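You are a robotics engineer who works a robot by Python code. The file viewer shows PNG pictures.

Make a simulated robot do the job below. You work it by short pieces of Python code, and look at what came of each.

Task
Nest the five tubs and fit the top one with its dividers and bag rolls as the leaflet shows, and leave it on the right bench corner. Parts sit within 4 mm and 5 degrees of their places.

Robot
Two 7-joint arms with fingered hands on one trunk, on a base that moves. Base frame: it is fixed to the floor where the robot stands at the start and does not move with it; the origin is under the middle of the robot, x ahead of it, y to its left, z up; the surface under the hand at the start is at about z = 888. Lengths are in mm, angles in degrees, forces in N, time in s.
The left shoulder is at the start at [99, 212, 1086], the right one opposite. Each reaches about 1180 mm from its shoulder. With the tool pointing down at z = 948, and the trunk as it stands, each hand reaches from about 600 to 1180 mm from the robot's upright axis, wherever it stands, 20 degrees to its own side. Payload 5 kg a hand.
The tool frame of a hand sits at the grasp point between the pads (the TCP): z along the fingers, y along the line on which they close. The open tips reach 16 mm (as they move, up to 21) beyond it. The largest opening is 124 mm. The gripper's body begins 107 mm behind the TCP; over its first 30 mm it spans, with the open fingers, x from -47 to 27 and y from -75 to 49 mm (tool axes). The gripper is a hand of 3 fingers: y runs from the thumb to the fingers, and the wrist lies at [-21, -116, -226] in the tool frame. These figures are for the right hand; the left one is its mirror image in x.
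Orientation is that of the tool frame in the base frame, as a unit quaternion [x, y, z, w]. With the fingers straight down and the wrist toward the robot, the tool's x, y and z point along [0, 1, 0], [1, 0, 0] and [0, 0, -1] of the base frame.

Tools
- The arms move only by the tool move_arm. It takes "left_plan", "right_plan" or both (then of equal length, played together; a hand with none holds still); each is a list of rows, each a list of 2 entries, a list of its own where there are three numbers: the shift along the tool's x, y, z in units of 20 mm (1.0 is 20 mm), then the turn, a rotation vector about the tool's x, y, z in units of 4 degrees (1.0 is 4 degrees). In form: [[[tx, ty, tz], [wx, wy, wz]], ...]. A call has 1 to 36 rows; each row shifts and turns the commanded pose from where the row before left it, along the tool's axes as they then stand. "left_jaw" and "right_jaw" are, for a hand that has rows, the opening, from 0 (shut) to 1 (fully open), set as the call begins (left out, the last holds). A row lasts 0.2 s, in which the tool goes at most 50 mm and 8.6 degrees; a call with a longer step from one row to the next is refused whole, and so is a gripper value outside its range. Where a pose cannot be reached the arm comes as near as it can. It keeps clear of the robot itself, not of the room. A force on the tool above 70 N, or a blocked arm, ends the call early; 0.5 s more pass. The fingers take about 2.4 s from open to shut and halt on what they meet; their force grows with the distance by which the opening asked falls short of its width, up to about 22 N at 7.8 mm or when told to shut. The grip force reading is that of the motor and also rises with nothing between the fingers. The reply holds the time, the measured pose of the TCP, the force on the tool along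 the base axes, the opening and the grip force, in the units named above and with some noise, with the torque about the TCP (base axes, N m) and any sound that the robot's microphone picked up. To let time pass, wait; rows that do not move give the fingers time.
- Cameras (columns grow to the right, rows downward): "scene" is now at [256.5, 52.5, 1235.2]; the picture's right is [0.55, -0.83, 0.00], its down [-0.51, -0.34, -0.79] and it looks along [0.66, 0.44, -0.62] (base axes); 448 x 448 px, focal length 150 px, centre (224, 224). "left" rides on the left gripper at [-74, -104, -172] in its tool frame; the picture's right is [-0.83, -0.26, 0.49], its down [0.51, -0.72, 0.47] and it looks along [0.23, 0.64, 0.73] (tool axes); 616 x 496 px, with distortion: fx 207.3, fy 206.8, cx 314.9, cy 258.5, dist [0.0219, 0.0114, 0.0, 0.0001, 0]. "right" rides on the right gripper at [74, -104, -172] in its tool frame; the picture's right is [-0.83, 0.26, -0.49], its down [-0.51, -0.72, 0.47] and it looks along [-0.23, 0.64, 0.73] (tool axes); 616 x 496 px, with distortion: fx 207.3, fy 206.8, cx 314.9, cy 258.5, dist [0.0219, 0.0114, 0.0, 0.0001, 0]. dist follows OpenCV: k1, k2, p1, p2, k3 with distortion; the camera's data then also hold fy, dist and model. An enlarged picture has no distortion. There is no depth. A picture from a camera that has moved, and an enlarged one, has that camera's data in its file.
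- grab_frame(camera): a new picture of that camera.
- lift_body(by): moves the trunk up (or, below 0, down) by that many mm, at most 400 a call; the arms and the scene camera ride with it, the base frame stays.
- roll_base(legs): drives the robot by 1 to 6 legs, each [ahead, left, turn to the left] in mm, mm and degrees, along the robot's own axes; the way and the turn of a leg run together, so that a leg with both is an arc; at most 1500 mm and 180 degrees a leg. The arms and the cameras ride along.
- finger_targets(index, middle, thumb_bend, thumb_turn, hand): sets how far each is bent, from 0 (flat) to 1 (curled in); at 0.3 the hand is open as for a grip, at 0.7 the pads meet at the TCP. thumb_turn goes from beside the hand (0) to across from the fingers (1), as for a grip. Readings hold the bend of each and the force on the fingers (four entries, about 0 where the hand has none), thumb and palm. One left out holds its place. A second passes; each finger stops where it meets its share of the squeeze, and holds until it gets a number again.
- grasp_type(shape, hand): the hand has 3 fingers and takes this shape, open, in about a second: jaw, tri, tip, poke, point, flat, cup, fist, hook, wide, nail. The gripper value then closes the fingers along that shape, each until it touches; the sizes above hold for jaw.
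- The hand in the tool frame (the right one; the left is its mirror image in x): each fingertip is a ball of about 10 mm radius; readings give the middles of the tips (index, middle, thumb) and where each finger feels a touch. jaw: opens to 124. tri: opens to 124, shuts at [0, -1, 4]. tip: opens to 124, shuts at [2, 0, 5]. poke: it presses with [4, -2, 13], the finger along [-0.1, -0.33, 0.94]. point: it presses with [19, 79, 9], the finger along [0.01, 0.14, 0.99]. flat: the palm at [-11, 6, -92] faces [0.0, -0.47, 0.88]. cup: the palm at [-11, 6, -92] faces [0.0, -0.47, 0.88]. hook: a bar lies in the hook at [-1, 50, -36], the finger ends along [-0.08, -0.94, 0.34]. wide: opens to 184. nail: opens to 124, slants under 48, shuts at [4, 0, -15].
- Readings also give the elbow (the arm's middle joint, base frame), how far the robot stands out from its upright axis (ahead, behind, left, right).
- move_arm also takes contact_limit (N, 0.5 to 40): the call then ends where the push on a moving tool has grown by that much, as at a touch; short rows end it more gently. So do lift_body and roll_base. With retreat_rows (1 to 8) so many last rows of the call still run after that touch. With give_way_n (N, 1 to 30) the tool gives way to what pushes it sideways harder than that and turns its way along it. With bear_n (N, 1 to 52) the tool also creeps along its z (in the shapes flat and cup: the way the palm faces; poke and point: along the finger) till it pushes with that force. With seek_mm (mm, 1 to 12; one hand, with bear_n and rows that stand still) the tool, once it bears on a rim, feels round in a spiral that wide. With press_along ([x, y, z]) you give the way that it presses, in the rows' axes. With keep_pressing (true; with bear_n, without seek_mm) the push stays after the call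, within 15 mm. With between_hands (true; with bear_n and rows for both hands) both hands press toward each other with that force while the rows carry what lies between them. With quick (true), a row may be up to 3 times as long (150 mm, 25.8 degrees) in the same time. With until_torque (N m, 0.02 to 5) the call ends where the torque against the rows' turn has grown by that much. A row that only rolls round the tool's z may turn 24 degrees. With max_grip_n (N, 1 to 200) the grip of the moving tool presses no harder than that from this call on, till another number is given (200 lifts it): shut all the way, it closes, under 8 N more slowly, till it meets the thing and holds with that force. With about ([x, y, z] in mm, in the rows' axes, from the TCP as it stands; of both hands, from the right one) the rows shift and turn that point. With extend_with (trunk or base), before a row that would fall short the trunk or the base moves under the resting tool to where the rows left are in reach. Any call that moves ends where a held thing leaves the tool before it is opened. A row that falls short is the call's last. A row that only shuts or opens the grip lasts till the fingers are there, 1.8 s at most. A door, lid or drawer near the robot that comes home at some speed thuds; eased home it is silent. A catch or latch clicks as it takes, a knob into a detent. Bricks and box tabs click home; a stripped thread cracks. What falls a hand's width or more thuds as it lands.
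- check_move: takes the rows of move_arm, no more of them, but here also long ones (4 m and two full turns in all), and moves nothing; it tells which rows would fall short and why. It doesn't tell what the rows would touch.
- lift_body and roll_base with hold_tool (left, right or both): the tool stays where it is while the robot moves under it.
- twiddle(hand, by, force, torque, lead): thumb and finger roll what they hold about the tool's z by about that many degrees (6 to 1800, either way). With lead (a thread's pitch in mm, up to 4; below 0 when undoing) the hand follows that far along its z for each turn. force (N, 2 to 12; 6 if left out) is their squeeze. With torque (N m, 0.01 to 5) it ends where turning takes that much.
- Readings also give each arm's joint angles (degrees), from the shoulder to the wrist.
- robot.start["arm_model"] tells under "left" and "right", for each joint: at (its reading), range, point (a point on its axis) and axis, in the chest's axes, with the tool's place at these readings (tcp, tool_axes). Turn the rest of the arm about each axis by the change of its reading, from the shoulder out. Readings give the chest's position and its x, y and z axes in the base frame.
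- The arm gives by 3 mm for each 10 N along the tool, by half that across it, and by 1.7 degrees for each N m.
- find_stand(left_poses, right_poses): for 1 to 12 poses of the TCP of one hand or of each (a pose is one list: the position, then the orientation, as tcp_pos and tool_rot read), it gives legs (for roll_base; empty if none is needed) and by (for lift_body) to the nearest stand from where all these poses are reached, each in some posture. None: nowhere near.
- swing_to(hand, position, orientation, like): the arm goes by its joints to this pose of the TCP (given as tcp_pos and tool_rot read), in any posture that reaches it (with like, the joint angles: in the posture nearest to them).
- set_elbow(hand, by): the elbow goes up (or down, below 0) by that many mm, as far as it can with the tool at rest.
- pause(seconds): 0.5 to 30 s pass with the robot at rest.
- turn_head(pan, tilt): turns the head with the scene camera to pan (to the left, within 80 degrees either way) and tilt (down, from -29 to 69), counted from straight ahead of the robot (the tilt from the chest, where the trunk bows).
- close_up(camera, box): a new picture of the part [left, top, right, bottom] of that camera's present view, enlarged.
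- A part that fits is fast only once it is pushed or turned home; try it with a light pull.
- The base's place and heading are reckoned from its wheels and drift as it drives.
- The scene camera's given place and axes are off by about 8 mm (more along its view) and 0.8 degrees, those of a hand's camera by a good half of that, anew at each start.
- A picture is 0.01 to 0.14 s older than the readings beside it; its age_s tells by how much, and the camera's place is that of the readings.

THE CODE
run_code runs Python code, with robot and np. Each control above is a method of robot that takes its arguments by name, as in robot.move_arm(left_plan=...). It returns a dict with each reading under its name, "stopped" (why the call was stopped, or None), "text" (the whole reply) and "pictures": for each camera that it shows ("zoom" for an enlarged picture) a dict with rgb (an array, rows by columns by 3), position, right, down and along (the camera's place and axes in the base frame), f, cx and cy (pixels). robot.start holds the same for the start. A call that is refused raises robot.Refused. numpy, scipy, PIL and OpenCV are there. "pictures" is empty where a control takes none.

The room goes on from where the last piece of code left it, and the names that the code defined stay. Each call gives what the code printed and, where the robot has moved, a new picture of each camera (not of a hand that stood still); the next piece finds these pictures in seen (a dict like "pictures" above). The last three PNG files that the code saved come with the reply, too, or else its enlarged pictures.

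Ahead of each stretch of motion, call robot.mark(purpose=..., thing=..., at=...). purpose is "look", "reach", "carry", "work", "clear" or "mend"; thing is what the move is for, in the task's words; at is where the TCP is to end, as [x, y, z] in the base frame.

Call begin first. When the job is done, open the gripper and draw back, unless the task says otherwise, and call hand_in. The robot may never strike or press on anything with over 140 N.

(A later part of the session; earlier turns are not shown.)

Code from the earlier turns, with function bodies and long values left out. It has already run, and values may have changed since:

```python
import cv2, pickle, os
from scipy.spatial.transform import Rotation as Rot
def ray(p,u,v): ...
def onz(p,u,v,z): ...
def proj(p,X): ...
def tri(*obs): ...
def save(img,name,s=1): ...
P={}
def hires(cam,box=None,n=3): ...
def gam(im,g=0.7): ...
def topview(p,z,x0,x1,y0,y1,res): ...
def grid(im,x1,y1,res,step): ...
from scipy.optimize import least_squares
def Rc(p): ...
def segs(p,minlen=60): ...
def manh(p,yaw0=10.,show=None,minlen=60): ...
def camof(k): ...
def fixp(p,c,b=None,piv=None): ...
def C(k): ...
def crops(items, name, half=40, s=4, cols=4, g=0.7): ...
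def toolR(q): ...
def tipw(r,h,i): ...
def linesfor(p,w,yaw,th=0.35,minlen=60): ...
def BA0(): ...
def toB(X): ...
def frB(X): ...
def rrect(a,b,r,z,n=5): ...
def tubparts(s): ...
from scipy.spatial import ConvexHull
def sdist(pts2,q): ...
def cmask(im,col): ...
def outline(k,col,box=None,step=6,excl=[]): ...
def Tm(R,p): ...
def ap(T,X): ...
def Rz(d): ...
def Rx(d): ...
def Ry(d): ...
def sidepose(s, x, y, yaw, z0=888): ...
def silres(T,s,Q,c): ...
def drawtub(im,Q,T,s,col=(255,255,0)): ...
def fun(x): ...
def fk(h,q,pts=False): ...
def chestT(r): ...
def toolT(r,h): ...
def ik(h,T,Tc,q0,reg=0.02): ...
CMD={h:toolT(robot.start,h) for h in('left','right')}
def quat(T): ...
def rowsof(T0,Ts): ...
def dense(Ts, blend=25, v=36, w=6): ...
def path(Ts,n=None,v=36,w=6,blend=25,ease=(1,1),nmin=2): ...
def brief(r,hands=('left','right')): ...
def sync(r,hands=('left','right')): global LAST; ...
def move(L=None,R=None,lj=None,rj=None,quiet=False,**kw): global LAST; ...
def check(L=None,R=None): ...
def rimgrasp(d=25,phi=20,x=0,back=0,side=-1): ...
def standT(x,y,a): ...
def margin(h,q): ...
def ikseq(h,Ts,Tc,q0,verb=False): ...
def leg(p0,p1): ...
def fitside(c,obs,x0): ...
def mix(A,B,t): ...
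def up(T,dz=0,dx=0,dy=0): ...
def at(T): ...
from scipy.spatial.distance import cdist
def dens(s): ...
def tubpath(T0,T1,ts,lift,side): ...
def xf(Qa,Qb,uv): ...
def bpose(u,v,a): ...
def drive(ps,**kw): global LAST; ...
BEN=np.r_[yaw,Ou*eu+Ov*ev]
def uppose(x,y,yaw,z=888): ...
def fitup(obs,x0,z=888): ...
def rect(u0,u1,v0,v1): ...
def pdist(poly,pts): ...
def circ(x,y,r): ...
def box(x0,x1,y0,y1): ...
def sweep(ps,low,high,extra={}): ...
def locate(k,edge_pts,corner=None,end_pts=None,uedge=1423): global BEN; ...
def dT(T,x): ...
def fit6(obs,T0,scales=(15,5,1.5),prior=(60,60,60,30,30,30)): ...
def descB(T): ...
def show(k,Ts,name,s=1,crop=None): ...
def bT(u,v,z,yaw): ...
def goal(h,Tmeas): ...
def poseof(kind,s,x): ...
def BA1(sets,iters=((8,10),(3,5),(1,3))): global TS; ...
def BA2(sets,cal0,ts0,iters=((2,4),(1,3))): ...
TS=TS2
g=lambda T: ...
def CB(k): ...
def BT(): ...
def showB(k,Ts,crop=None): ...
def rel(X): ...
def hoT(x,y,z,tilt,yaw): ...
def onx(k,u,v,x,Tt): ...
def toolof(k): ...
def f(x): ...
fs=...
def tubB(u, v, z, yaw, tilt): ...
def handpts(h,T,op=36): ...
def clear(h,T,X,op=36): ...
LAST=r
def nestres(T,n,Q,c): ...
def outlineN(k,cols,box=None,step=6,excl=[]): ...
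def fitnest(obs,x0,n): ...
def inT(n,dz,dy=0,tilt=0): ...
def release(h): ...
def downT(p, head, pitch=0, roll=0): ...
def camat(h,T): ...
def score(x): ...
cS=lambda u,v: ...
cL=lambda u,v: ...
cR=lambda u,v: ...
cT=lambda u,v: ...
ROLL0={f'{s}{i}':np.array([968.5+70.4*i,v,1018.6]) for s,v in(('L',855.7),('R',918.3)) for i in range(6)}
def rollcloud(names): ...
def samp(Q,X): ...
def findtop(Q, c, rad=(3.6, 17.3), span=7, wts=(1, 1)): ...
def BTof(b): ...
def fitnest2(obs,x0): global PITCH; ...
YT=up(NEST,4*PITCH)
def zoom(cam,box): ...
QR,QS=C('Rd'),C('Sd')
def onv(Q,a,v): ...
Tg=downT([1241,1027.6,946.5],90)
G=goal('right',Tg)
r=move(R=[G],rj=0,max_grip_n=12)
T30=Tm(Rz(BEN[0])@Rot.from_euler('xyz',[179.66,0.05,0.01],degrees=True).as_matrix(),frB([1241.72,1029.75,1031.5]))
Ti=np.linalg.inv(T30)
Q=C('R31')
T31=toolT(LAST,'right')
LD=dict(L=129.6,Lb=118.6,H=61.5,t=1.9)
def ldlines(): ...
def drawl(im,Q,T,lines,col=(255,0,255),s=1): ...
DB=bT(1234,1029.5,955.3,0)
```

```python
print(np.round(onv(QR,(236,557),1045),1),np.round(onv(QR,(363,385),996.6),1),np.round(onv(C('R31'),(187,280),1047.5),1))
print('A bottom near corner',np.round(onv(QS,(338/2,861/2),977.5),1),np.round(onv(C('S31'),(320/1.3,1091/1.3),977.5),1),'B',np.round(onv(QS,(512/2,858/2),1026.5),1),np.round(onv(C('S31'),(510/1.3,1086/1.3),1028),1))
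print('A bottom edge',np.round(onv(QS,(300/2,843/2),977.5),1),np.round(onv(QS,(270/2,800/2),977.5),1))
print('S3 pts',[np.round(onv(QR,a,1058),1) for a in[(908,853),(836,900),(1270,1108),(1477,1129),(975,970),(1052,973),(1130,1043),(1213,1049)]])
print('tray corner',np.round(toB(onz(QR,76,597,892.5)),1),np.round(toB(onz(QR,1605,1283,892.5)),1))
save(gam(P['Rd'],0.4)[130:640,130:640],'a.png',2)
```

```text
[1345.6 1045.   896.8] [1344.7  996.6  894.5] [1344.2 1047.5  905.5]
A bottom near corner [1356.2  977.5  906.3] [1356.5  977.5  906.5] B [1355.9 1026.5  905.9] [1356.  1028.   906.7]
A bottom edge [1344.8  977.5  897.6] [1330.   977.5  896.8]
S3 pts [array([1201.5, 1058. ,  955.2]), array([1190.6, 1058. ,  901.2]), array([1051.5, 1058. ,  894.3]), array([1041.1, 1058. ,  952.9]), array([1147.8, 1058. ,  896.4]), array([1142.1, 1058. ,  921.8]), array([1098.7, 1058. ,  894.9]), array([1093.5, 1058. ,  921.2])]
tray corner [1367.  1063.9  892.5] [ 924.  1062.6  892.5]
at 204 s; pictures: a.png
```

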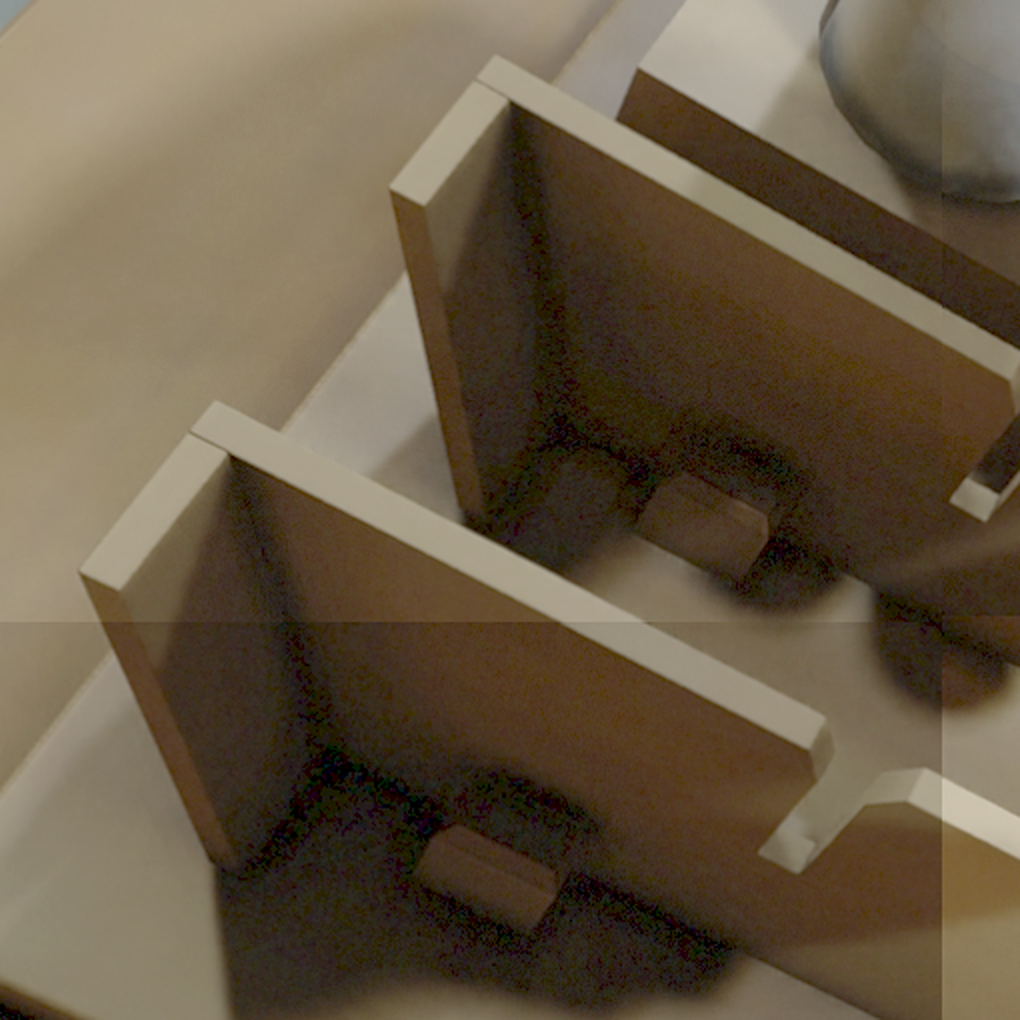

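```python
LD=dict(L=129.6,H=59.5,t=1.9)
def ldlines():
    L,H,t=LD['L'],LD['H'],LD['t']; out=[]
    for y in(-t,t):
        pts=[[-L,y,0]]
        for c in(-60.2,0,60.2): pts+=[[c-5.5,y,0],[c-2.4,y,-5],[c-2.4,y,-27],[c+2.4,y,-27],[c+2.4,y,-5],[c+5.5,y,0]]
        pts+=[[L,y,0],[121,y,-49],[110,y,-H],[-110,y,-H],[-121,y,-49],[-L,y,0]]; out.append(np.array(pts,float))
    for s in(-1,1): out.append(np.array([[s*L,s*t,0],[s*L,s*18,0],[s*(L-3.6),s*18,0],[s*(L-3.6),s*t,0]],float)); out.append(np.array([[s*L,s*18,0],[s*110,s*18,-H],[s*110,s*t,-H]],float))
    return out
FLZ=2.5
def tubT(x,y,z,yaw=0): return YT@Tm(Rz(yaw),[x,y,FLZ+z])
def toTub(X): return ap(np.linalg.inv(YT),X)-[0,0,FLZ]
def descT(T): return np.round(toTub(T[:3,3]),1),np.round(Rot.from_matrix(YT[:3,:3].T@T[:3,:3]).as_euler('xyz',degrees=True),1)
INH=Tm(Rx(180),[-6.7,-1.2,-9.4])   # divider frame in the tool frame
def toolfor(Tp,inh): return Tp@np.linalg.inv(inh)
Tpl=toolfor(tubT(0,24.2,LD['H'],180),INH); print(descB(Tpl))
T0=CMD['right']
way=[T0,up(T0,95),downT([1238,900,1125],76),mix(downT([1225,400,1165],10),up(Tpl,170),0.3),up(Tpl,170),up(Tpl,35)]
Ts=path(way,v=42,w=7,blend=45); print(len(Ts)); print(check(R=Ts))
pl,rl=handpts('left',CMD['left'])
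print(min((cdist(handpts('right',T)[0],pl)-rl[None]-handpts('right',T)[1][:,None]).min() for T in Ts))
cl=rollcloud(list(ROLL0)); dv=np.vstack([np.linspace(a,b,8) for l in ldlines() for a,b in zip(l[:-1],l[1:])])
rim=ap(YT,rrect(148,98,14,134))
rim=np.vstack([np.linspace(a,b,30) for a,b in zip(rim,np.roll(rim,-1,0))])
for T in Ts: print(np.round(descB(T)[0]),round(cdist(ap(T@INH,dv),cl).min()),round(cdist(ap(T@INH,dv),rim).min()),round(clear('right',T,rim,10)))
```

```text
(array([1203.27,  174.66,  994.53]), array([-180.  ,    0.  ,  -92.79]))
30
every row is in reach
right fingertips at the last pose, as now bent (base frame): [[1624.0, 127.0, 1024.0], [1618.0, 151.0, 1025.0], [1642.0, 141.0, 1026.0]]
131.430489007684
[1240. 1028.  953.] 73 690 627
[1240. 1028.  979.] 73 686 626
[1240. 1025. 1018.] 71 680 624
[1240. 1008. 1050.] 59 666 609
[1239.  977. 1074.] 34 642 582
[1239.  943. 1096.] 28 601 552
[1238.  908. 1116.] 47 558 522
[1237.  871. 1126.] 58 512 487
[1236.  830. 1130.] 61 462 450
[1234.  790. 1133.] 64 413 412
[1233.  749. 1136.] 73 364 375
[1231.  709. 1138.] 92 315 338
[1230.  668. 1141.] 117 267 302
[1229.  628. 1144.] 145 220 267
[1227.  587. 1147.] 173 174 234
[1226.  546. 1150.] 203 129 202
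[1224.  506. 1153.] 236 87 169
[1223.  465. 1156.] 270 51 135
[1222.  425. 1158.] 306 32 104
[1220.  384. 1161.] 343 38 81
[1218.  344. 1164.] 381 38 72
[1216.  303. 1165.] 420 39 73
[1212.  263. 1165.] 459 41 87
[1208.  223. 1165.] 498 40 94
[1205.  190. 1157.] 529 38 88
[1203.  175. 1131.] 538 30 69
[1203.  175. 1091.] 531 22 40
[1203.  175. 1057.] 527 21 15
[1203.  175. 1036.] 525 35 9
[1203.  175. 1030.] 525 41 9
at 204 s; pictures: scene
```

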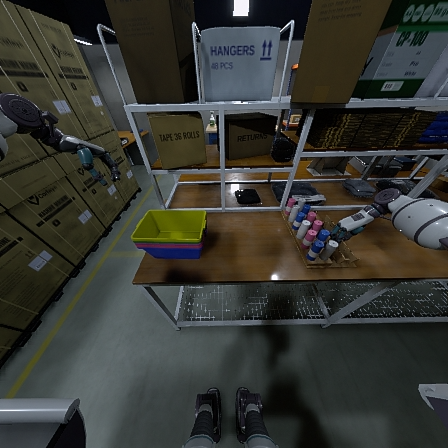

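```python
Tpre=up(Tpl,45)
way=[T0,up(T0,100),downT([1238,900,1130],76),mix(downT([1225,400,1165],10),up(Tpl,170),0.3),up(Tpl,170),Tpre]
Ts=path(way,v=42,w=7,blend=40,ease=(1.6,1.3)); print(len(Ts))
robot.mark(purpose='carry',thing='long divider',at=at(Tpl))
r=move(R=Ts)
def look(tag,rbox=[160,225,500,470]):
    P['L'+tag]=hires('left',[345,220,605,425],2); P['S'+tag]=hires('scene',[125,175,220,270],2); P['R'+tag]=hires('right',rbox,2)
look('32')
T=toolT(r,'right')
for k,nm in(('L32','a.png'),('S32','b.png'),('R32','c.png')):
    im=gam(P[k],0.6).copy(); drawl(im,C(k),T@INH,ldlines()); drawtub(im,C(k),YT,TS,(0,255,255)); save(im,nm)
```

```text
31
t 210.8 stopped: None | base [2196.4, 575.4, -163.8] out [784.0, 260.0, 726.0, 281.0] trunk [-563.0, 1.0]
  right tcp [1629.3, 137.0, 1039.5] off [-0.24  0.06 -0.03] 0.3deg F [0.7, -0.5, -0.2] M [-0.01, 0.04, -0.01] w 0.1 gf 11.8 ff [7.7, 3.9, 0.1, 0.1, 11.5, 0.0]
    q [77.7, 0.9, -81.0, 85.9, 33.0, -92.4, 81.8] elbow [1707.0, 625.8, 1225.7] tips [[9.3, 6.9, 4.7], [-15.0, 7.8, 5.4], [-0.5, -12.6, 3.0]]
  * right_touch [[8.6, 0.3, 4.6], [-15.0, 0.5, 3.9], [0.5, -4.5, 4.5]]
  * right joints allow a turn about the tool's z of [90.0, -170.0]
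at 211 s; pictures: scene, right, a.png, b.png, c.png
```

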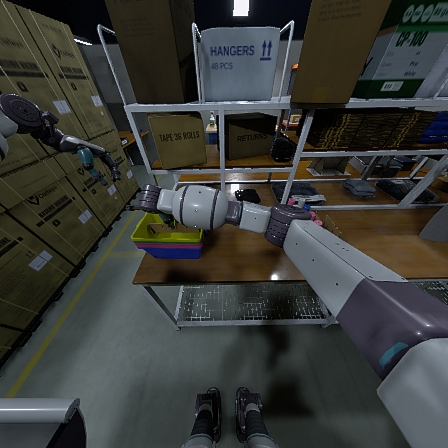

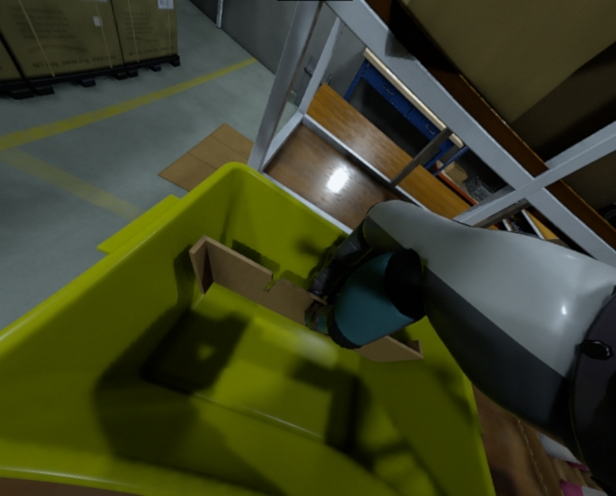

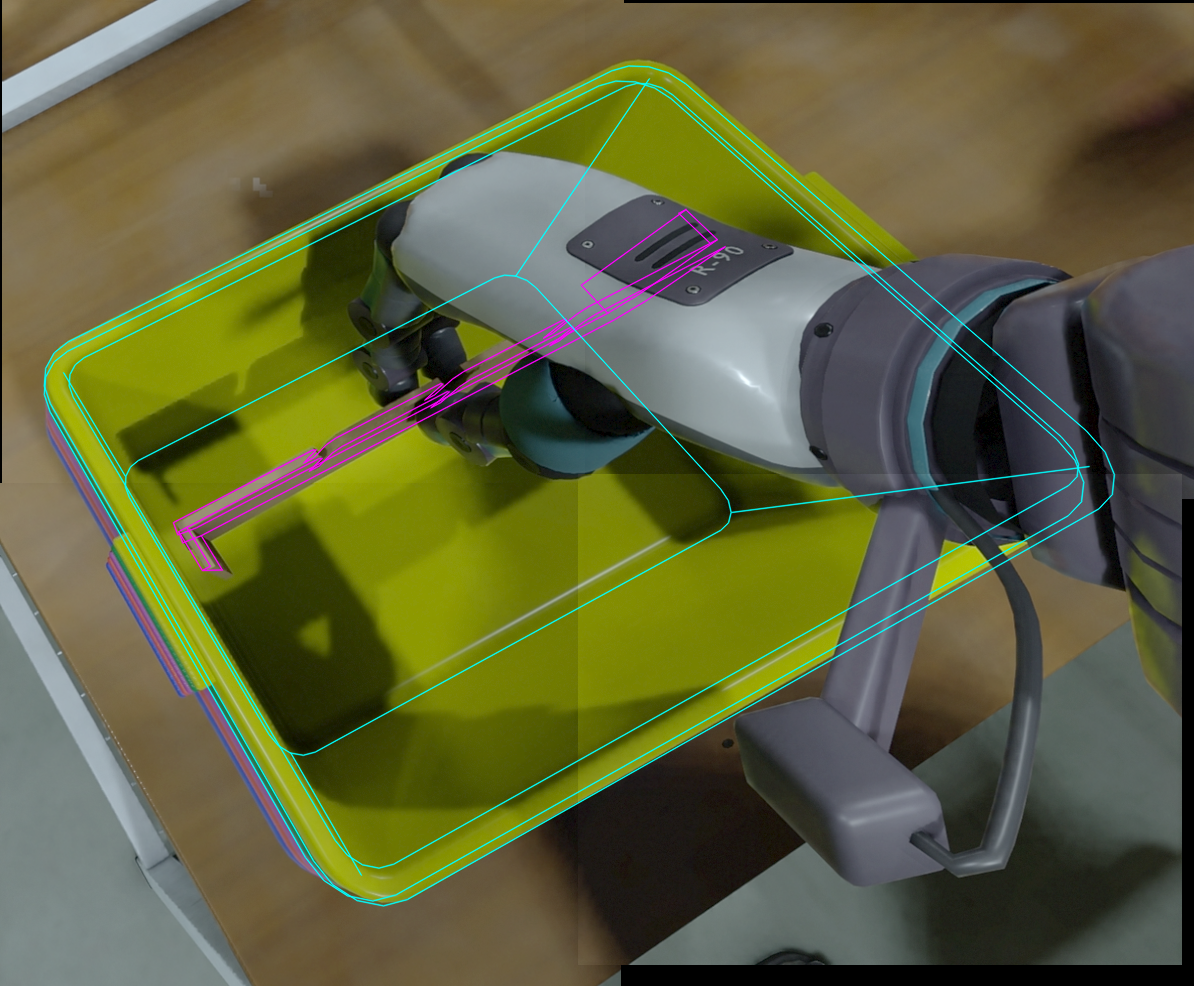

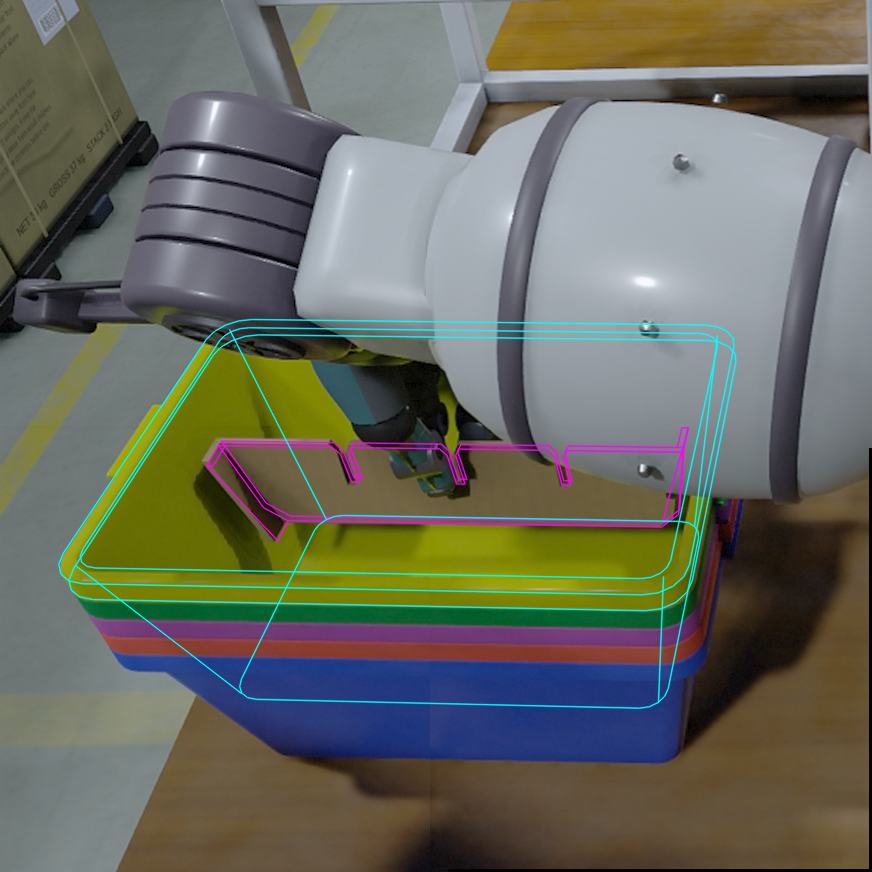

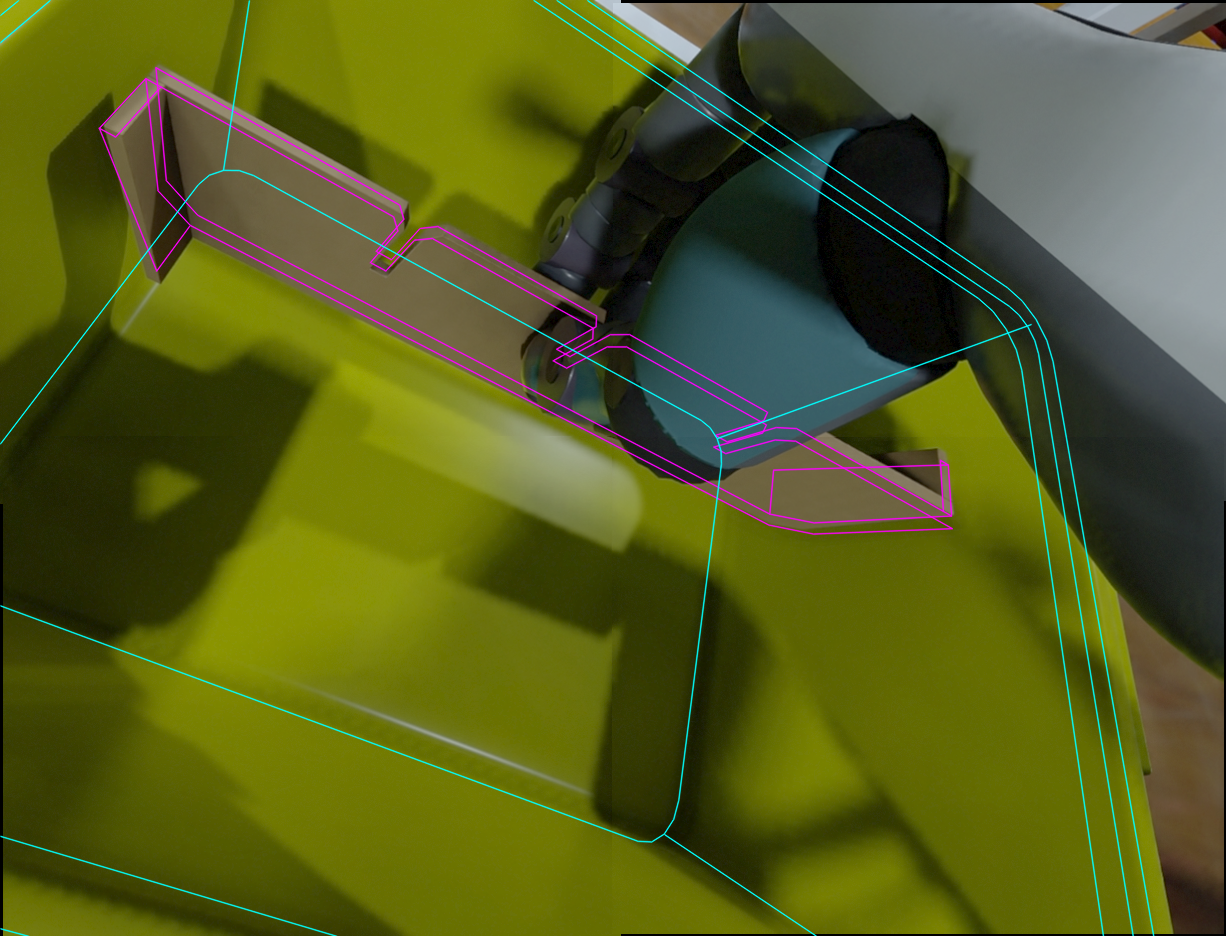

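```python
P['R32f']=hires('right',None,3)
im=gam(P['R32f'],0.6).copy(); drawtub(im,C('R32f'),YT,TS,(0,255,255)); save(im,'a.png')
```

```text
at 211 s; pictures: a.png
```

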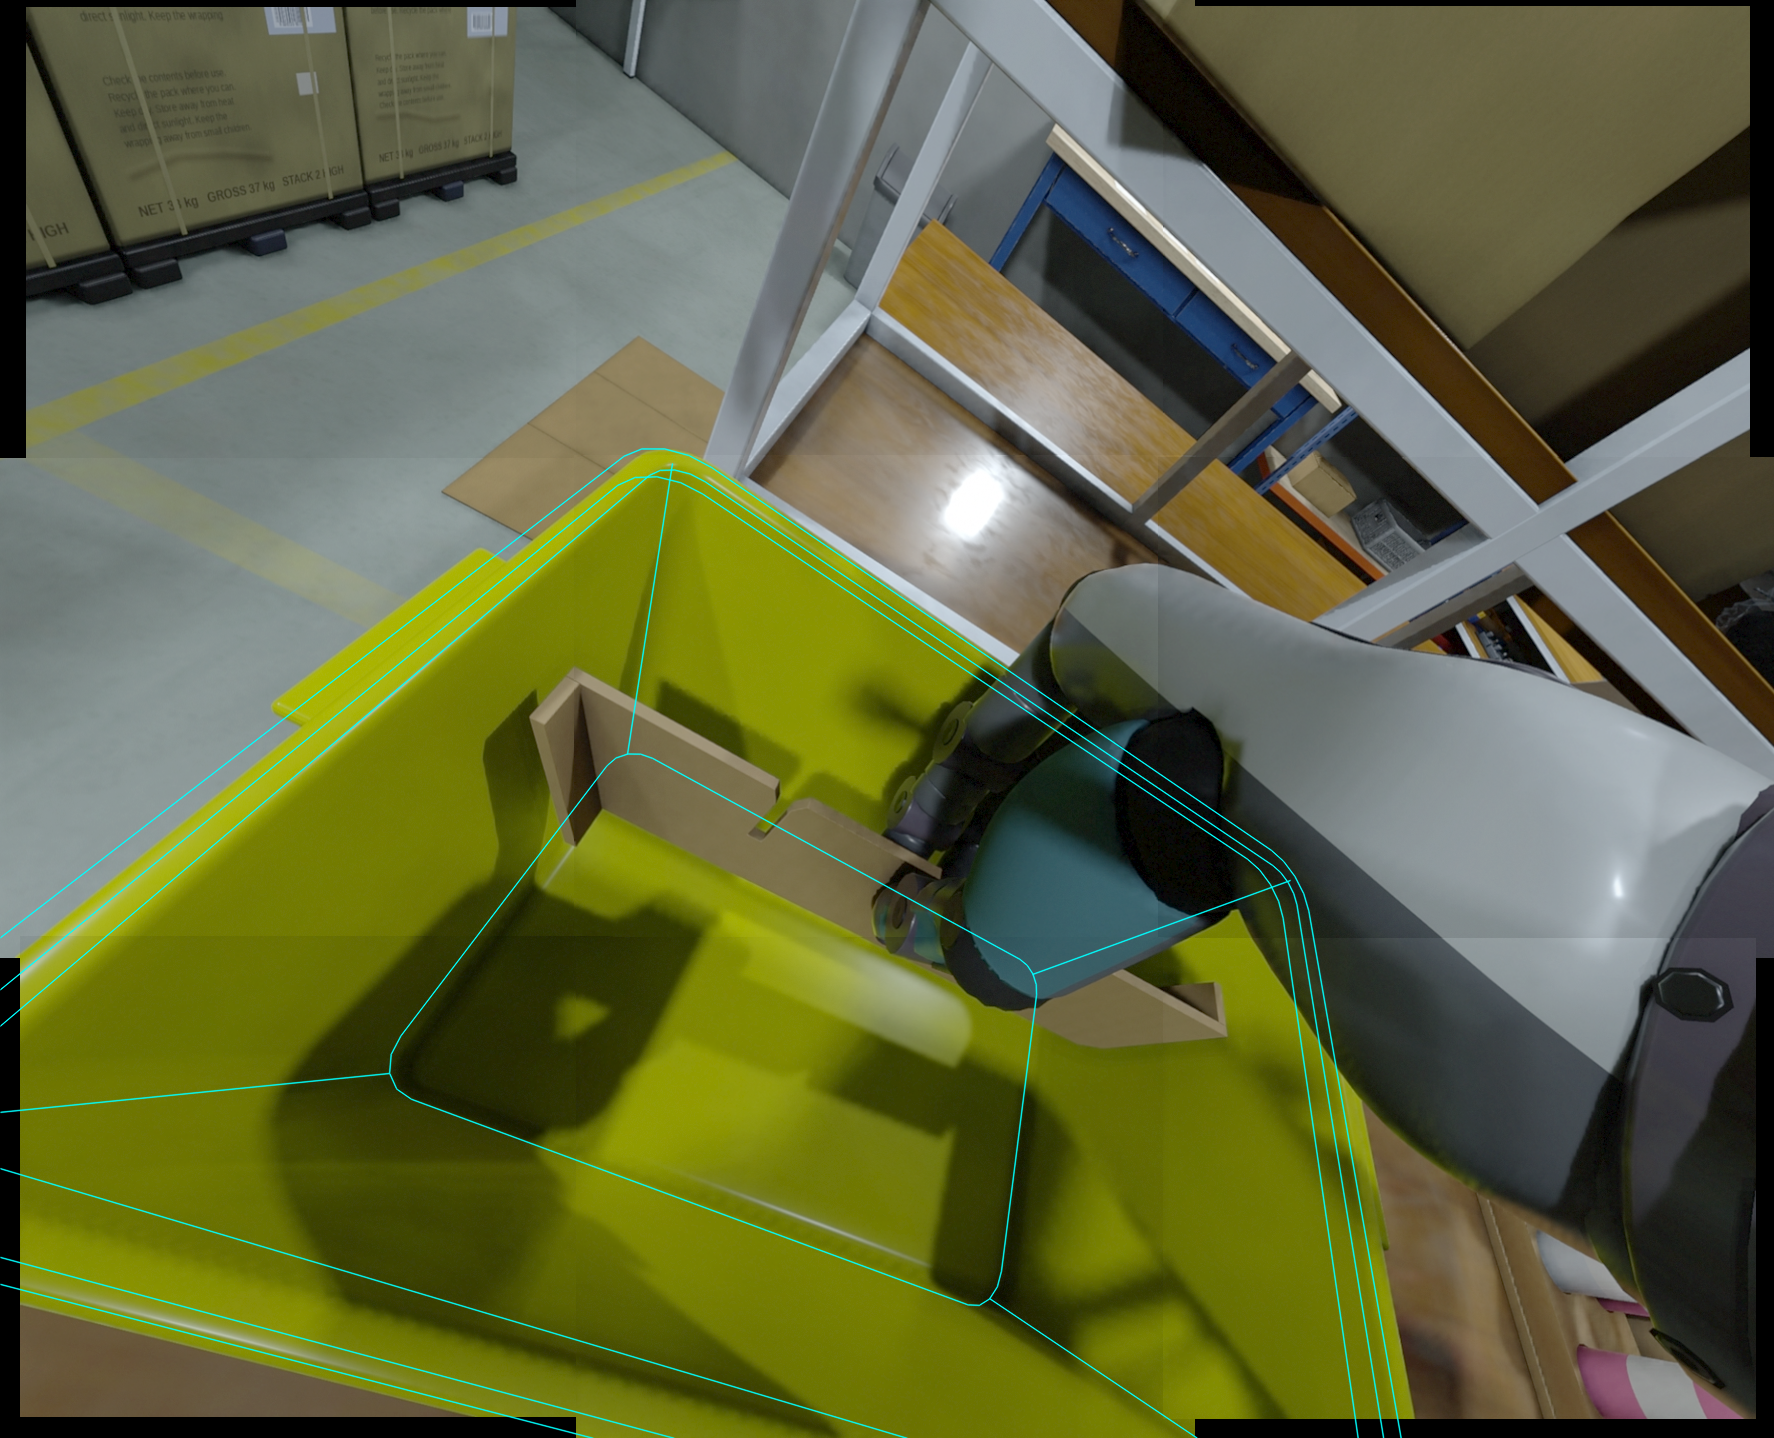

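```python
ALLC=['yellow','green','purple','red','blue']
def rimparts(s,n=9):
    A,B,r,e,tw,tl,tz=s; H=TS[4]
    rim=np.vstack([rrect(A-e*(1-np.sin(a)),B-e*(1-np.sin(a)),r-e*(1-np.sin(a)),H-e*(1-np.cos(a)),n) for a in np.radians([0,30,60,90])]+[rrect(A,B,r,H-13,n)])
    tab=np.array([[sx*(A+tw),sy*tl,z] for sx in(1,-1) for sy in(1,-1) for z in(H-tz,H-tz-3)])
    return rim,tab
RS=np.array([152.6,102.7,19.3,3,5.7,27.7,1.5])
def rimres(T,s,Q,c,pitch=13.5,full=True):
    rim,tab=rimparts(s)
    if not full: parts=[ap(T,rim),ap(T,tab)]
    else: parts=[np.vstack([ap(T,rim),ap(up(T,-4*pitch),rim)]),np.vstack([ap(T,tab),ap(up(T,-4*pitch),tab)]),ap(up(T,-4*pitch),tubparts(TS)[0])]
    return np.min([sdist(proj(Q,p),c) for p in parts],0)+0.5
def ymask_outline(k,step=8):
    c=outline(k,'yellow',None,step); return c
OB={'Ln':(outline('Ln','yellow',None,14),False),'R32f':(outline('R32f','yellow',[0,440,1430,1430],10),False),'Sn':(outlineN('Sn',ALLC,[40,150,790,660],7),True),'Rn':(outlineN('Rn',ALLC,[90,10,500,498],6),True)}
Q0={k:C(k) for k in OB}
for k in OB:
    c,full=OB[k]; e=rimres(YT,RS,Q0[k],c,full=full); d=np.linalg.norm(Q0[k]['position']-ap(YT,[0,0,130])); keep=np.abs(e)*d/Q0[k]['f']<9; OB[k]=(c[keep],full); print(k,len(c),keep.sum())
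ks=list(OB)
def unpack(x): return YT@Tm(Rot.from_rotvec(np.radians(x[3:6])).as_matrix(),x[:3]),x[6:13],x[13],{k:fixp(Q0[k],x[14+6*i:20+6*i]) for i,k in enumerate(ks)}
sig={'Ln':(.3,2.5),'R32f':(.15,.7),'Sn':(.2,2),'Rn':(.25,2)}
def f(x):
    T,s,pt,Qs=unpack(x); out=[rimres(T,s,Qs[k],OB[k][0],pt,OB[k][1])*0.5 for k in ks]
    pri=[x[3:5]/0.15,(s-RS)/np.array([1.5,1.5,3,1,2,2,1.5]),[(pt-13.5)/.6]]+[x[14+6*i:20+6*i]/np.repeat(sig[k],3) for i,k in enumerate(ks)]
    return np.concatenate([np.sign(o)*np.sqrt(np.log1p((o/fs)**2))*fs for o in out]+pri)
x=np.r_[np.zeros(6),RS,13.5,np.zeros(6*len(ks))]
for fs in(5,1.5,0.6): x=least_squares(f,x,x_scale=1.0,diff_step=None,jac='2-point').x
T,s,pt,Qs=unpack(x); print(x[:6],s,pt); print(x[14:].reshape(-1,6)); print(descB(T))
for k in ks: print(k,np.median(np.abs(rimres(T,s,Qs[k],OB[k][0],pt,OB[k][1]))))
```

```text
Ln 264 264
R32f 517 218
Sn 274 274
Rn 173 173
[ 2.74 -0.29  2.05 -0.03 -0.03  0.3 ] [152.25 102.55  18.87   2.01   6.75  27.42   2.43] 13.591674989351178
[[ 0.06  0.09 -0.04  1.01  1.46  0.97]
 [ 0.04 -0.05  0.07 -0.22 -0.24  0.05]
 [ 0.07  0.09 -0.06  0.78 -0.62 -1.64]
 [ 0.14  0.08  0.09 -0.35  1.18 -0.7 ]]
(array([1229.39,  182.83,  943.99]), array([-0.03, -0.03, 87.5 ]))
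Ln 0.3527203717981138
R32f 0.5940849612394459
Sn 0.4712282692520091
Rn 0.4649865869601797
at 211 s; pictures: none, as the robot has not moved
```

```python
YT=Tm(Rz(Rot.from_matrix(T[:3,:3]).as_euler('xyz',degrees=True)[2]),T[:3,3]); RS=s; PITCH=pt; NEST=up(YT,-4*PITCH)
DCAL={'left':x[14:20].copy(),'right':x[20:26].copy(),'scene':x[26:32].copy()}
def CA(k): return fixp(C(k),DCAL[camof(k)])
def ext(poly,y0,y1): return np.array([[a,y,b] for a,b in poly for y in(y0,y1)],float)
def ldparts(L=129.6,H=59.5,t=1.9,tb=18.5,sd=28):
    ps=[ext([(-L+8.6*sd/49,-sd),(L-8.6*sd/49,-sd),(L-8.6,-49),(L-19.6,-H),(-L+19.6,-H),(-L+8.6,-49)],-t,t)]
    for s_ in(1,-1):
        ps.append(ext([(s_*a,b) for a,b in[(5.5,0),(54.7,0),(57.8,-5),(57.8,-sd-1),(2.4,-sd-1),(2.4,-5)]],-t,t))
        ps.append(ext([(s_*a,b) for a,b in[(65.7,0),(L,0),(L-8.6*(sd+1)/49,-sd-1),(62.6,-sd-1),(62.6,-5)]],-t,t))
        ps.append(ext([(s_*a,b) for a,b in[(L,0),(L-3.7,0),(L-19.6-3.7,-H),(L-19.6,-H)]],0,s_*tb))
    return ps
def brownedge(k,step=3):
    im=cv2.GaussianBlur(P[k]['rgb'],(0,0),0.8).astype(float); R_,G_,B_=im[...,0],im[...,1],im[...,2]
    yel=(G_>0.9*R_)&(G_<1.35*R_)&(B_<0.3*G_)&(G_>12); br=(R_>1.08*G_)&(B_>0.3*G_)&(B_<0.9*G_)&(R_>12)
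    ky=np.ones((3,3),np.uint8); yel=cv2.morphologyEx(yel.astype(np.uint8),cv2.MORPH_OPEN,ky); br=cv2.morphologyEx(br.astype(np.uint8),cv2.MORPH_OPEN,ky)
    dy=cv2.distanceTransform(1-yel,cv2.DIST_L2,5); db=cv2.distanceTransform(1-br,cv2.DIST_L2,5)
    m=(dy+db<=4.5)&(np.abs(dy-db)<=1.0); v,u=np.nonzero(m); return np.stack([u,v],1)[::step].astype(float)
def silres(T,parts,Q,c): return np.min([sdist(proj(Q,ap(T,p)),c) for p in parts],0)
def fitpart(parts,T0,keys,prior=(4,4,4,4,3,3),gate=6,shape=None,others=[],name=None):
    V=[]
    for k in keys:
        Q=CA(k); c=brownedge(k); sc=np.linalg.norm(Q['position']-T0[:3,3])/Q['f']
        e=silres(T0,parts,Q,c)*sc; keep=np.abs(e)<gate
        for To,po in others: keep&=np.abs(silres(To,po,Q,c)*sc)>np.minimum(np.abs(e),2)
        V.append((k,Q,c[keep],sc))
    mk=lambda x:T0@Tm(Rot.from_rotvec(np.radians(x[3:6])).as_matrix(),x[:3])
    def f(x):
        ps=parts if shape is None else shape[0](*(np.array(shape[1])+x[6:]))
        out=[silres(mk(x),ps,Q,c)*sc/np.sqrt(max(len(c),60)/60) for k,Q,c,sc in V if len(c)]
        return np.concatenate([np.sign(o)*np.sqrt(np.log1p((o/fs)**2))*fs/0.3 for o in out]+[x[:6]/prior,x[6:]/2])
    x=np.zeros(6+(0 if shape is None else len(shape[1])))
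    for fs in(2,0.6,0.25): x=least_squares(f,x).x
    T=mk(x); ps=parts if shape is None else shape[0](*(np.array(shape[1])+x[6:]))
    print('fit',descT(T),'shape',None if shape is None else np.round(np.array(shape[1])+x[6:],1),[(k,len(c),round(float(np.median(np.abs(silres(T,ps,Q,c)*sc))),2)) for k,Q,c,sc in V if len(c)])
    if name:
        ims=[]
        for k,Q,c,sc in V:
            im=gam(P[k],0.6).copy()
            for p in ps:
                uv=proj(Q,ap(T,p)); cv2.polylines(im,[np.round(uv[ConvexHull(uv).vertices]*16).astype(np.int32)],True,(255,0,255),1,cv2.LINE_AA,4)
            uv=proj(Q,ap(T,np.vstack(ps))); l,t=np.maximum(uv.min(0).astype(int)-25,0); r_,b=uv.max(0).astype(int)+25; im=im[t:b,l:r_]
            ims.append(cv2.resize(im,(1000,int(im.shape[0]*1000/im.shape[1])),interpolation=cv2.INTER_CUBIC))
        save(np.vstack(ims),name)
    return T
Tt=toolT(LAST,'right')
D1=fitpart(ldparts(),Tt@INH,['R32','L32','S32'],shape=(ldparts,[129.6,59.5,1.9,18.5,28]),name='a.png')
I=np.linalg.inv(Tt)@D1; print(I[:3,3],Rot.from_matrix(Rx(180).T@I[:3,:3]).as_euler('xyz',degrees=True)); print(descT(Tt))
```

```text
fit (array([ -1.9,  25.8, 105.7]), array([   2.8,   -1.3, -178.7])) shape [129.4  59.9   1.6  18.1  29.5] [('R32', 795, 0.19), ('L32', 304, 0.2), ('S32', 412, 0.32)]
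[ -7.36  -0.03 -12.62] [ 3.04 -1.4   1.58]
(array([-9.2, 26. , 93. ]), array([179.8,   0.1, 179.7]))
at 211 s; pictures: a.png
```

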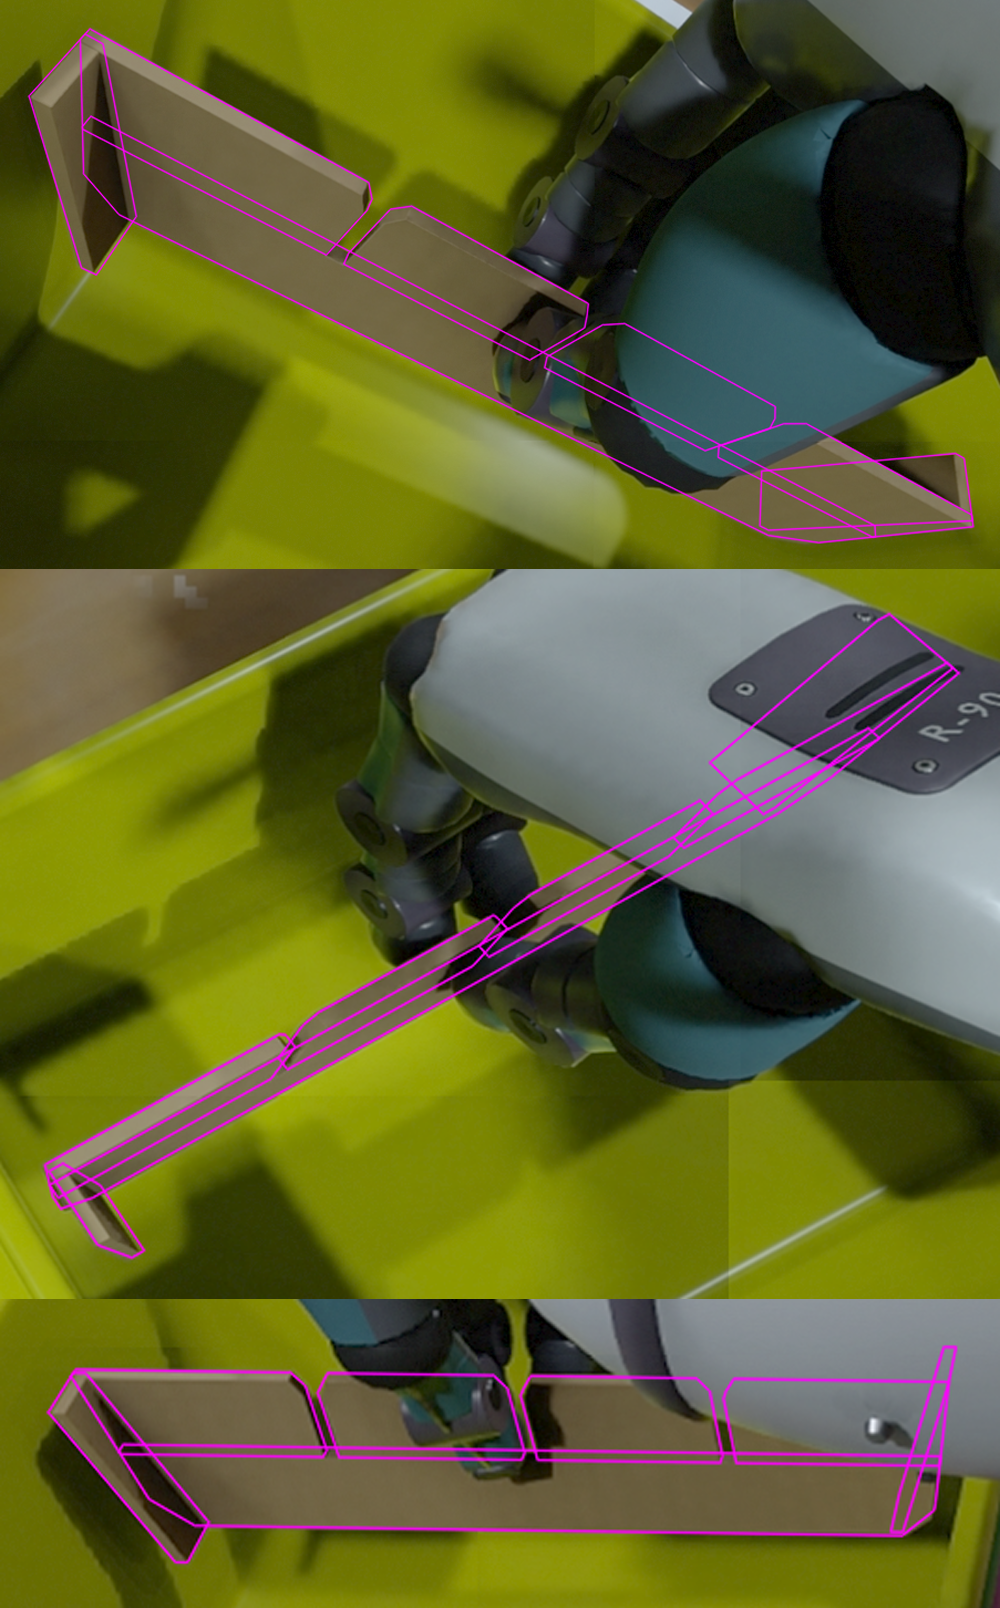

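```python
def handcaps(op,h='right'):
    t=10+op/2; s=1 if h=='right' else -1
    a=(t-7.7)/13.9; b=(t-9.3)/10.6; c=(t+1-12.4)/9.7
    if op>30:  # blend toward the open hand
        w=(op-30)/94
    iP=np.array([11,23.5+15.5*a,-42]); iD=np.array([9.5,14.2+15.5*a,-12.3]); iT=np.array([8.5,t,5]); iM=np.array([13,33.6,-95])
    mP=np.array([-16,44.3+8.2*b,-38]); mD=np.array([-16,24.1+12.3*b,-5.5]); mT=np.array([-16,t,5]); mM=np.array([-16,41.6,-97])
    tT=np.array([0,-t-1,4]); tI=np.array([0,-26-10.1*c,-20]); tM=np.array([0,-39.8-1.8*c,-58]); tB=np.array([0,-33,-123]); tE=(tM+tB)/2+[0,0,5]
    caps=[('i',iM,iP,13,12),('i',iP,iD,12,11),('i',iD,iT,11,10),('m',mM,mP,13,12),('m',mP,mD,12,11.5),('m',mD,mT,11.5,10),('t',tT,tI,10,12),('t',tI,tM,12,15.5),('e',tM,tE,16,22),('e',tE,tB,22,20),
      ('p',iM,np.array([8,-45,-140]),15,22),('p',mM,np.array([-16,-45,-140]),15,22),('w',np.array([-10,-50,-145]),np.array([-15,-75,-175]),34,42),('w',np.array([-21,-116,-226]),np.array([-21,-116,-226]),70,70),('c',np.array([74,-104,-180]),np.array([74,-104,-180]),28,28)]
    pts=[];rad=[];lab=[]
    for l,A,B,r0,r1 in caps:
        for f_ in np.linspace(0,1,9): pts.append((A*(1-f_)+B*f_)*[s,1,1]); rad.append(r0*(1-f_)+r1*f_); lab.append(l)
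    return np.array(pts),np.array(rad),np.array(lab)
def cyld(X,c,r=19.5,zlo=890):
    d=np.hypot(X[:,0]-c[0],X[:,1]-c[1])-r; dz=X[:,2]-c[2]
    return np.where((d>0)&(dz>0),np.hypot(d,dz),np.maximum(d,dz))
ROLL={n:np.array([ROLL0[n][0]+1.6,ROLL0[n][1]-1.8,1020.3]) for n in ROLL0}
def rollclear(T,op,names=None,h='right'):
    p,rad,lab=handcaps(op,h); X=toB(ap(T,p)); d=np.min([cyld(X,ROLL[n]) for n in (names or ROLL)],0)-rad
    return {l:round(float(d[lab==l].min()),1) for l in 'imtep'}
def wallclear(T,op,h='right'):
    p,rad,lab=handcaps(op,h); X=ap(np.linalg.inv(YT),ap(T,p)); H=TS[4]; z=np.clip(X[:,2],0,H)
    d=np.minimum((118.8+24.3*z/H-np.abs(X[:,0])),(69.1+24.2*z/H-np.abs(X[:,1])))*0.984
    above=X[:,2]>H; dz=X[:,2]-H
    d=np.where(above,np.hypot(np.where(d>0,d,np.minimum(d+9,0)),dz),d)-rad
    return {l:round(float(d[lab==l].min()),1) for l in 'imtepwc'}
LDS=dict(L=129.4,H=59.9,t=1.7,tb=18.1,sd=29.5)
INH=I.copy(); Tpl=toolfor(tubT(0,24.2,59.9,180),INH); print(descT(Tpl))
for op in(0,10): print(op,wallclear(Tpl,op))
for op in(0,10): print('A',op,wallclear(toolfor(tubT(0,-24.2,59.9,180),INH),op))
for hd in(90,-90):
  for lean in(0,3,6):
    best=max(((min(rollclear(downT([u,978.9,950],hd,lean*np.sign(hd)),11).values()),u) for u in range(1200,1262,2)))
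    T=downT([best[1],978.9,950],hd,lean*np.sign(hd)); print(hd,lean,best,rollclear(T,11),'wrist v',np.round(toB(ap(T,[0,0,-100]))))
```

```text
(array([-7. , 25.1, 47.1]), array([176.9,   1.3, 178.3]))
0 {'i': 24.0, 'm': 5.7, 't': 51.9, 'e': 53.6, 'p': 20.1, 'w': 47.7, 'c': 60.2}
10 {'i': 18.6, 'm': 2.0, 't': 53.1, 'e': 52.6, 'p': 20.1, 'w': 47.7, 'c': 60.2}
A 0 {'i': 53.4, 'm': 52.8, 't': 6.4, 'e': 5.9, 'p': 33.6, 'w': 25.1, 'c': 65.4}
A 10 {'i': 58.4, 'm': 49.6, 't': 5.5, 'e': 5.0, 'p': 33.6, 'w': 25.1, 'c': 65.4}
90 0 (0.1, 1226) {'i': 0.5, 'm': 0.1, 't': 53.5, 'e': 62.3, 'p': 12.5} wrist v [1226.  979. 1050.]
90 3 (2.8, 1228) {'i': 3.1, 'm': 2.8, 't': 52.7, 'e': 65.8, 'p': 15.8} wrist v [1228.  984. 1050.]
90 6 (4.9, 1230) {'i': 4.9, 'm': 5.6, 't': 51.8, 'e': 69.2, 'p': 19.4} wrist v [1230.  989. 1049.]
-90 0 (3.6, 1216) {'i': 52.7, 'm': 50.9, 't': 6.0, 'e': 3.6, 'p': 43.2} wrist v [1216.  979. 1050.]
-90 3 (6.0, 1216) {'i': 52.4, 'm': 50.6, 't': 7.7, 'e': 6.0, 'p': 47.0} wrist v [1216.  984. 1050.]
-90 6 (8.6, 1216) {'i': 52.1, 'm': 50.3, 't': 9.7, 'e': 8.6, 'p': 50.7} wrist v [1216.  989. 1049.]
at 211 s; pictures: none, as the robot has not moved
```

```python
G=goal('right',Tpl); T0=CMD['right']
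Ts=path([T0,up(G,22),up(G,-3)],v=8,w=2,blend=10,ease=(0.5,1.2)); print(len(Ts))
r=move(R=Ts,contact_limit=3)
look('33'); Tt=toolT(r,'right'); print(descT(Tt))
LDP=ldparts(**LDS)
D1=fitpart(LDP,Tt@INH,['R33','L33','S33'],name='a.png')
```

```text
9
t 213.6 stopped: stopped in row 9 (right hand): the force on the tool changed by as much as was asked; the commanded pose now lies on the row's line, as far along as the tool got | base [2196.4, 575.4, -163.8] out [784.0, 260.0, 726.0, 280.0] trunk [-563.0, 1.0]
  right tcp [1629.9, 140.3, 993.6] off [0.06 1.09 2.97] 0.2deg F [0.3, 0.4, 0.7] M [0.01, -0.01, 0.01] w 0.1 gf 12.3 ff [7.7, 3.9, 0.1, 0.0, 11.9, 0.1]
    q [75.2, 0.7, -84.6, 85.2, 28.2, -90.9, 84.9] elbow [1714.8, 625.7, 1201.8] tips [[9.3, 6.9, 4.7], [-15.0, 7.8, 5.4], [-0.5, -12.6, 3.0]]
  * right_touch [[8.6, 0.0, 5.5], [-14.9, 1.0, 4.4], [-0.5, -3.6, 4.2]]
  * right joints allow a turn about the tool's z of [90.0, -170.0]
  * stopped in row 9 (right hand) the force on the tool changed by as much as was asked; the commanded pose now lies on the row's line, as far along as the tool got
(array([-6.1, 24.6, 47.1]), array([177.3,   1. , 178.4]))
fit (array([ 0.1, 22.4, 61.1]), array([   0.3,    0.3, -180. ])) shape None [('R33', 615, 0.31), ('L33', 292, 0.25), ('S33', 262, 0.5)]
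at 214 s; pictures: scene, right, a.png
```

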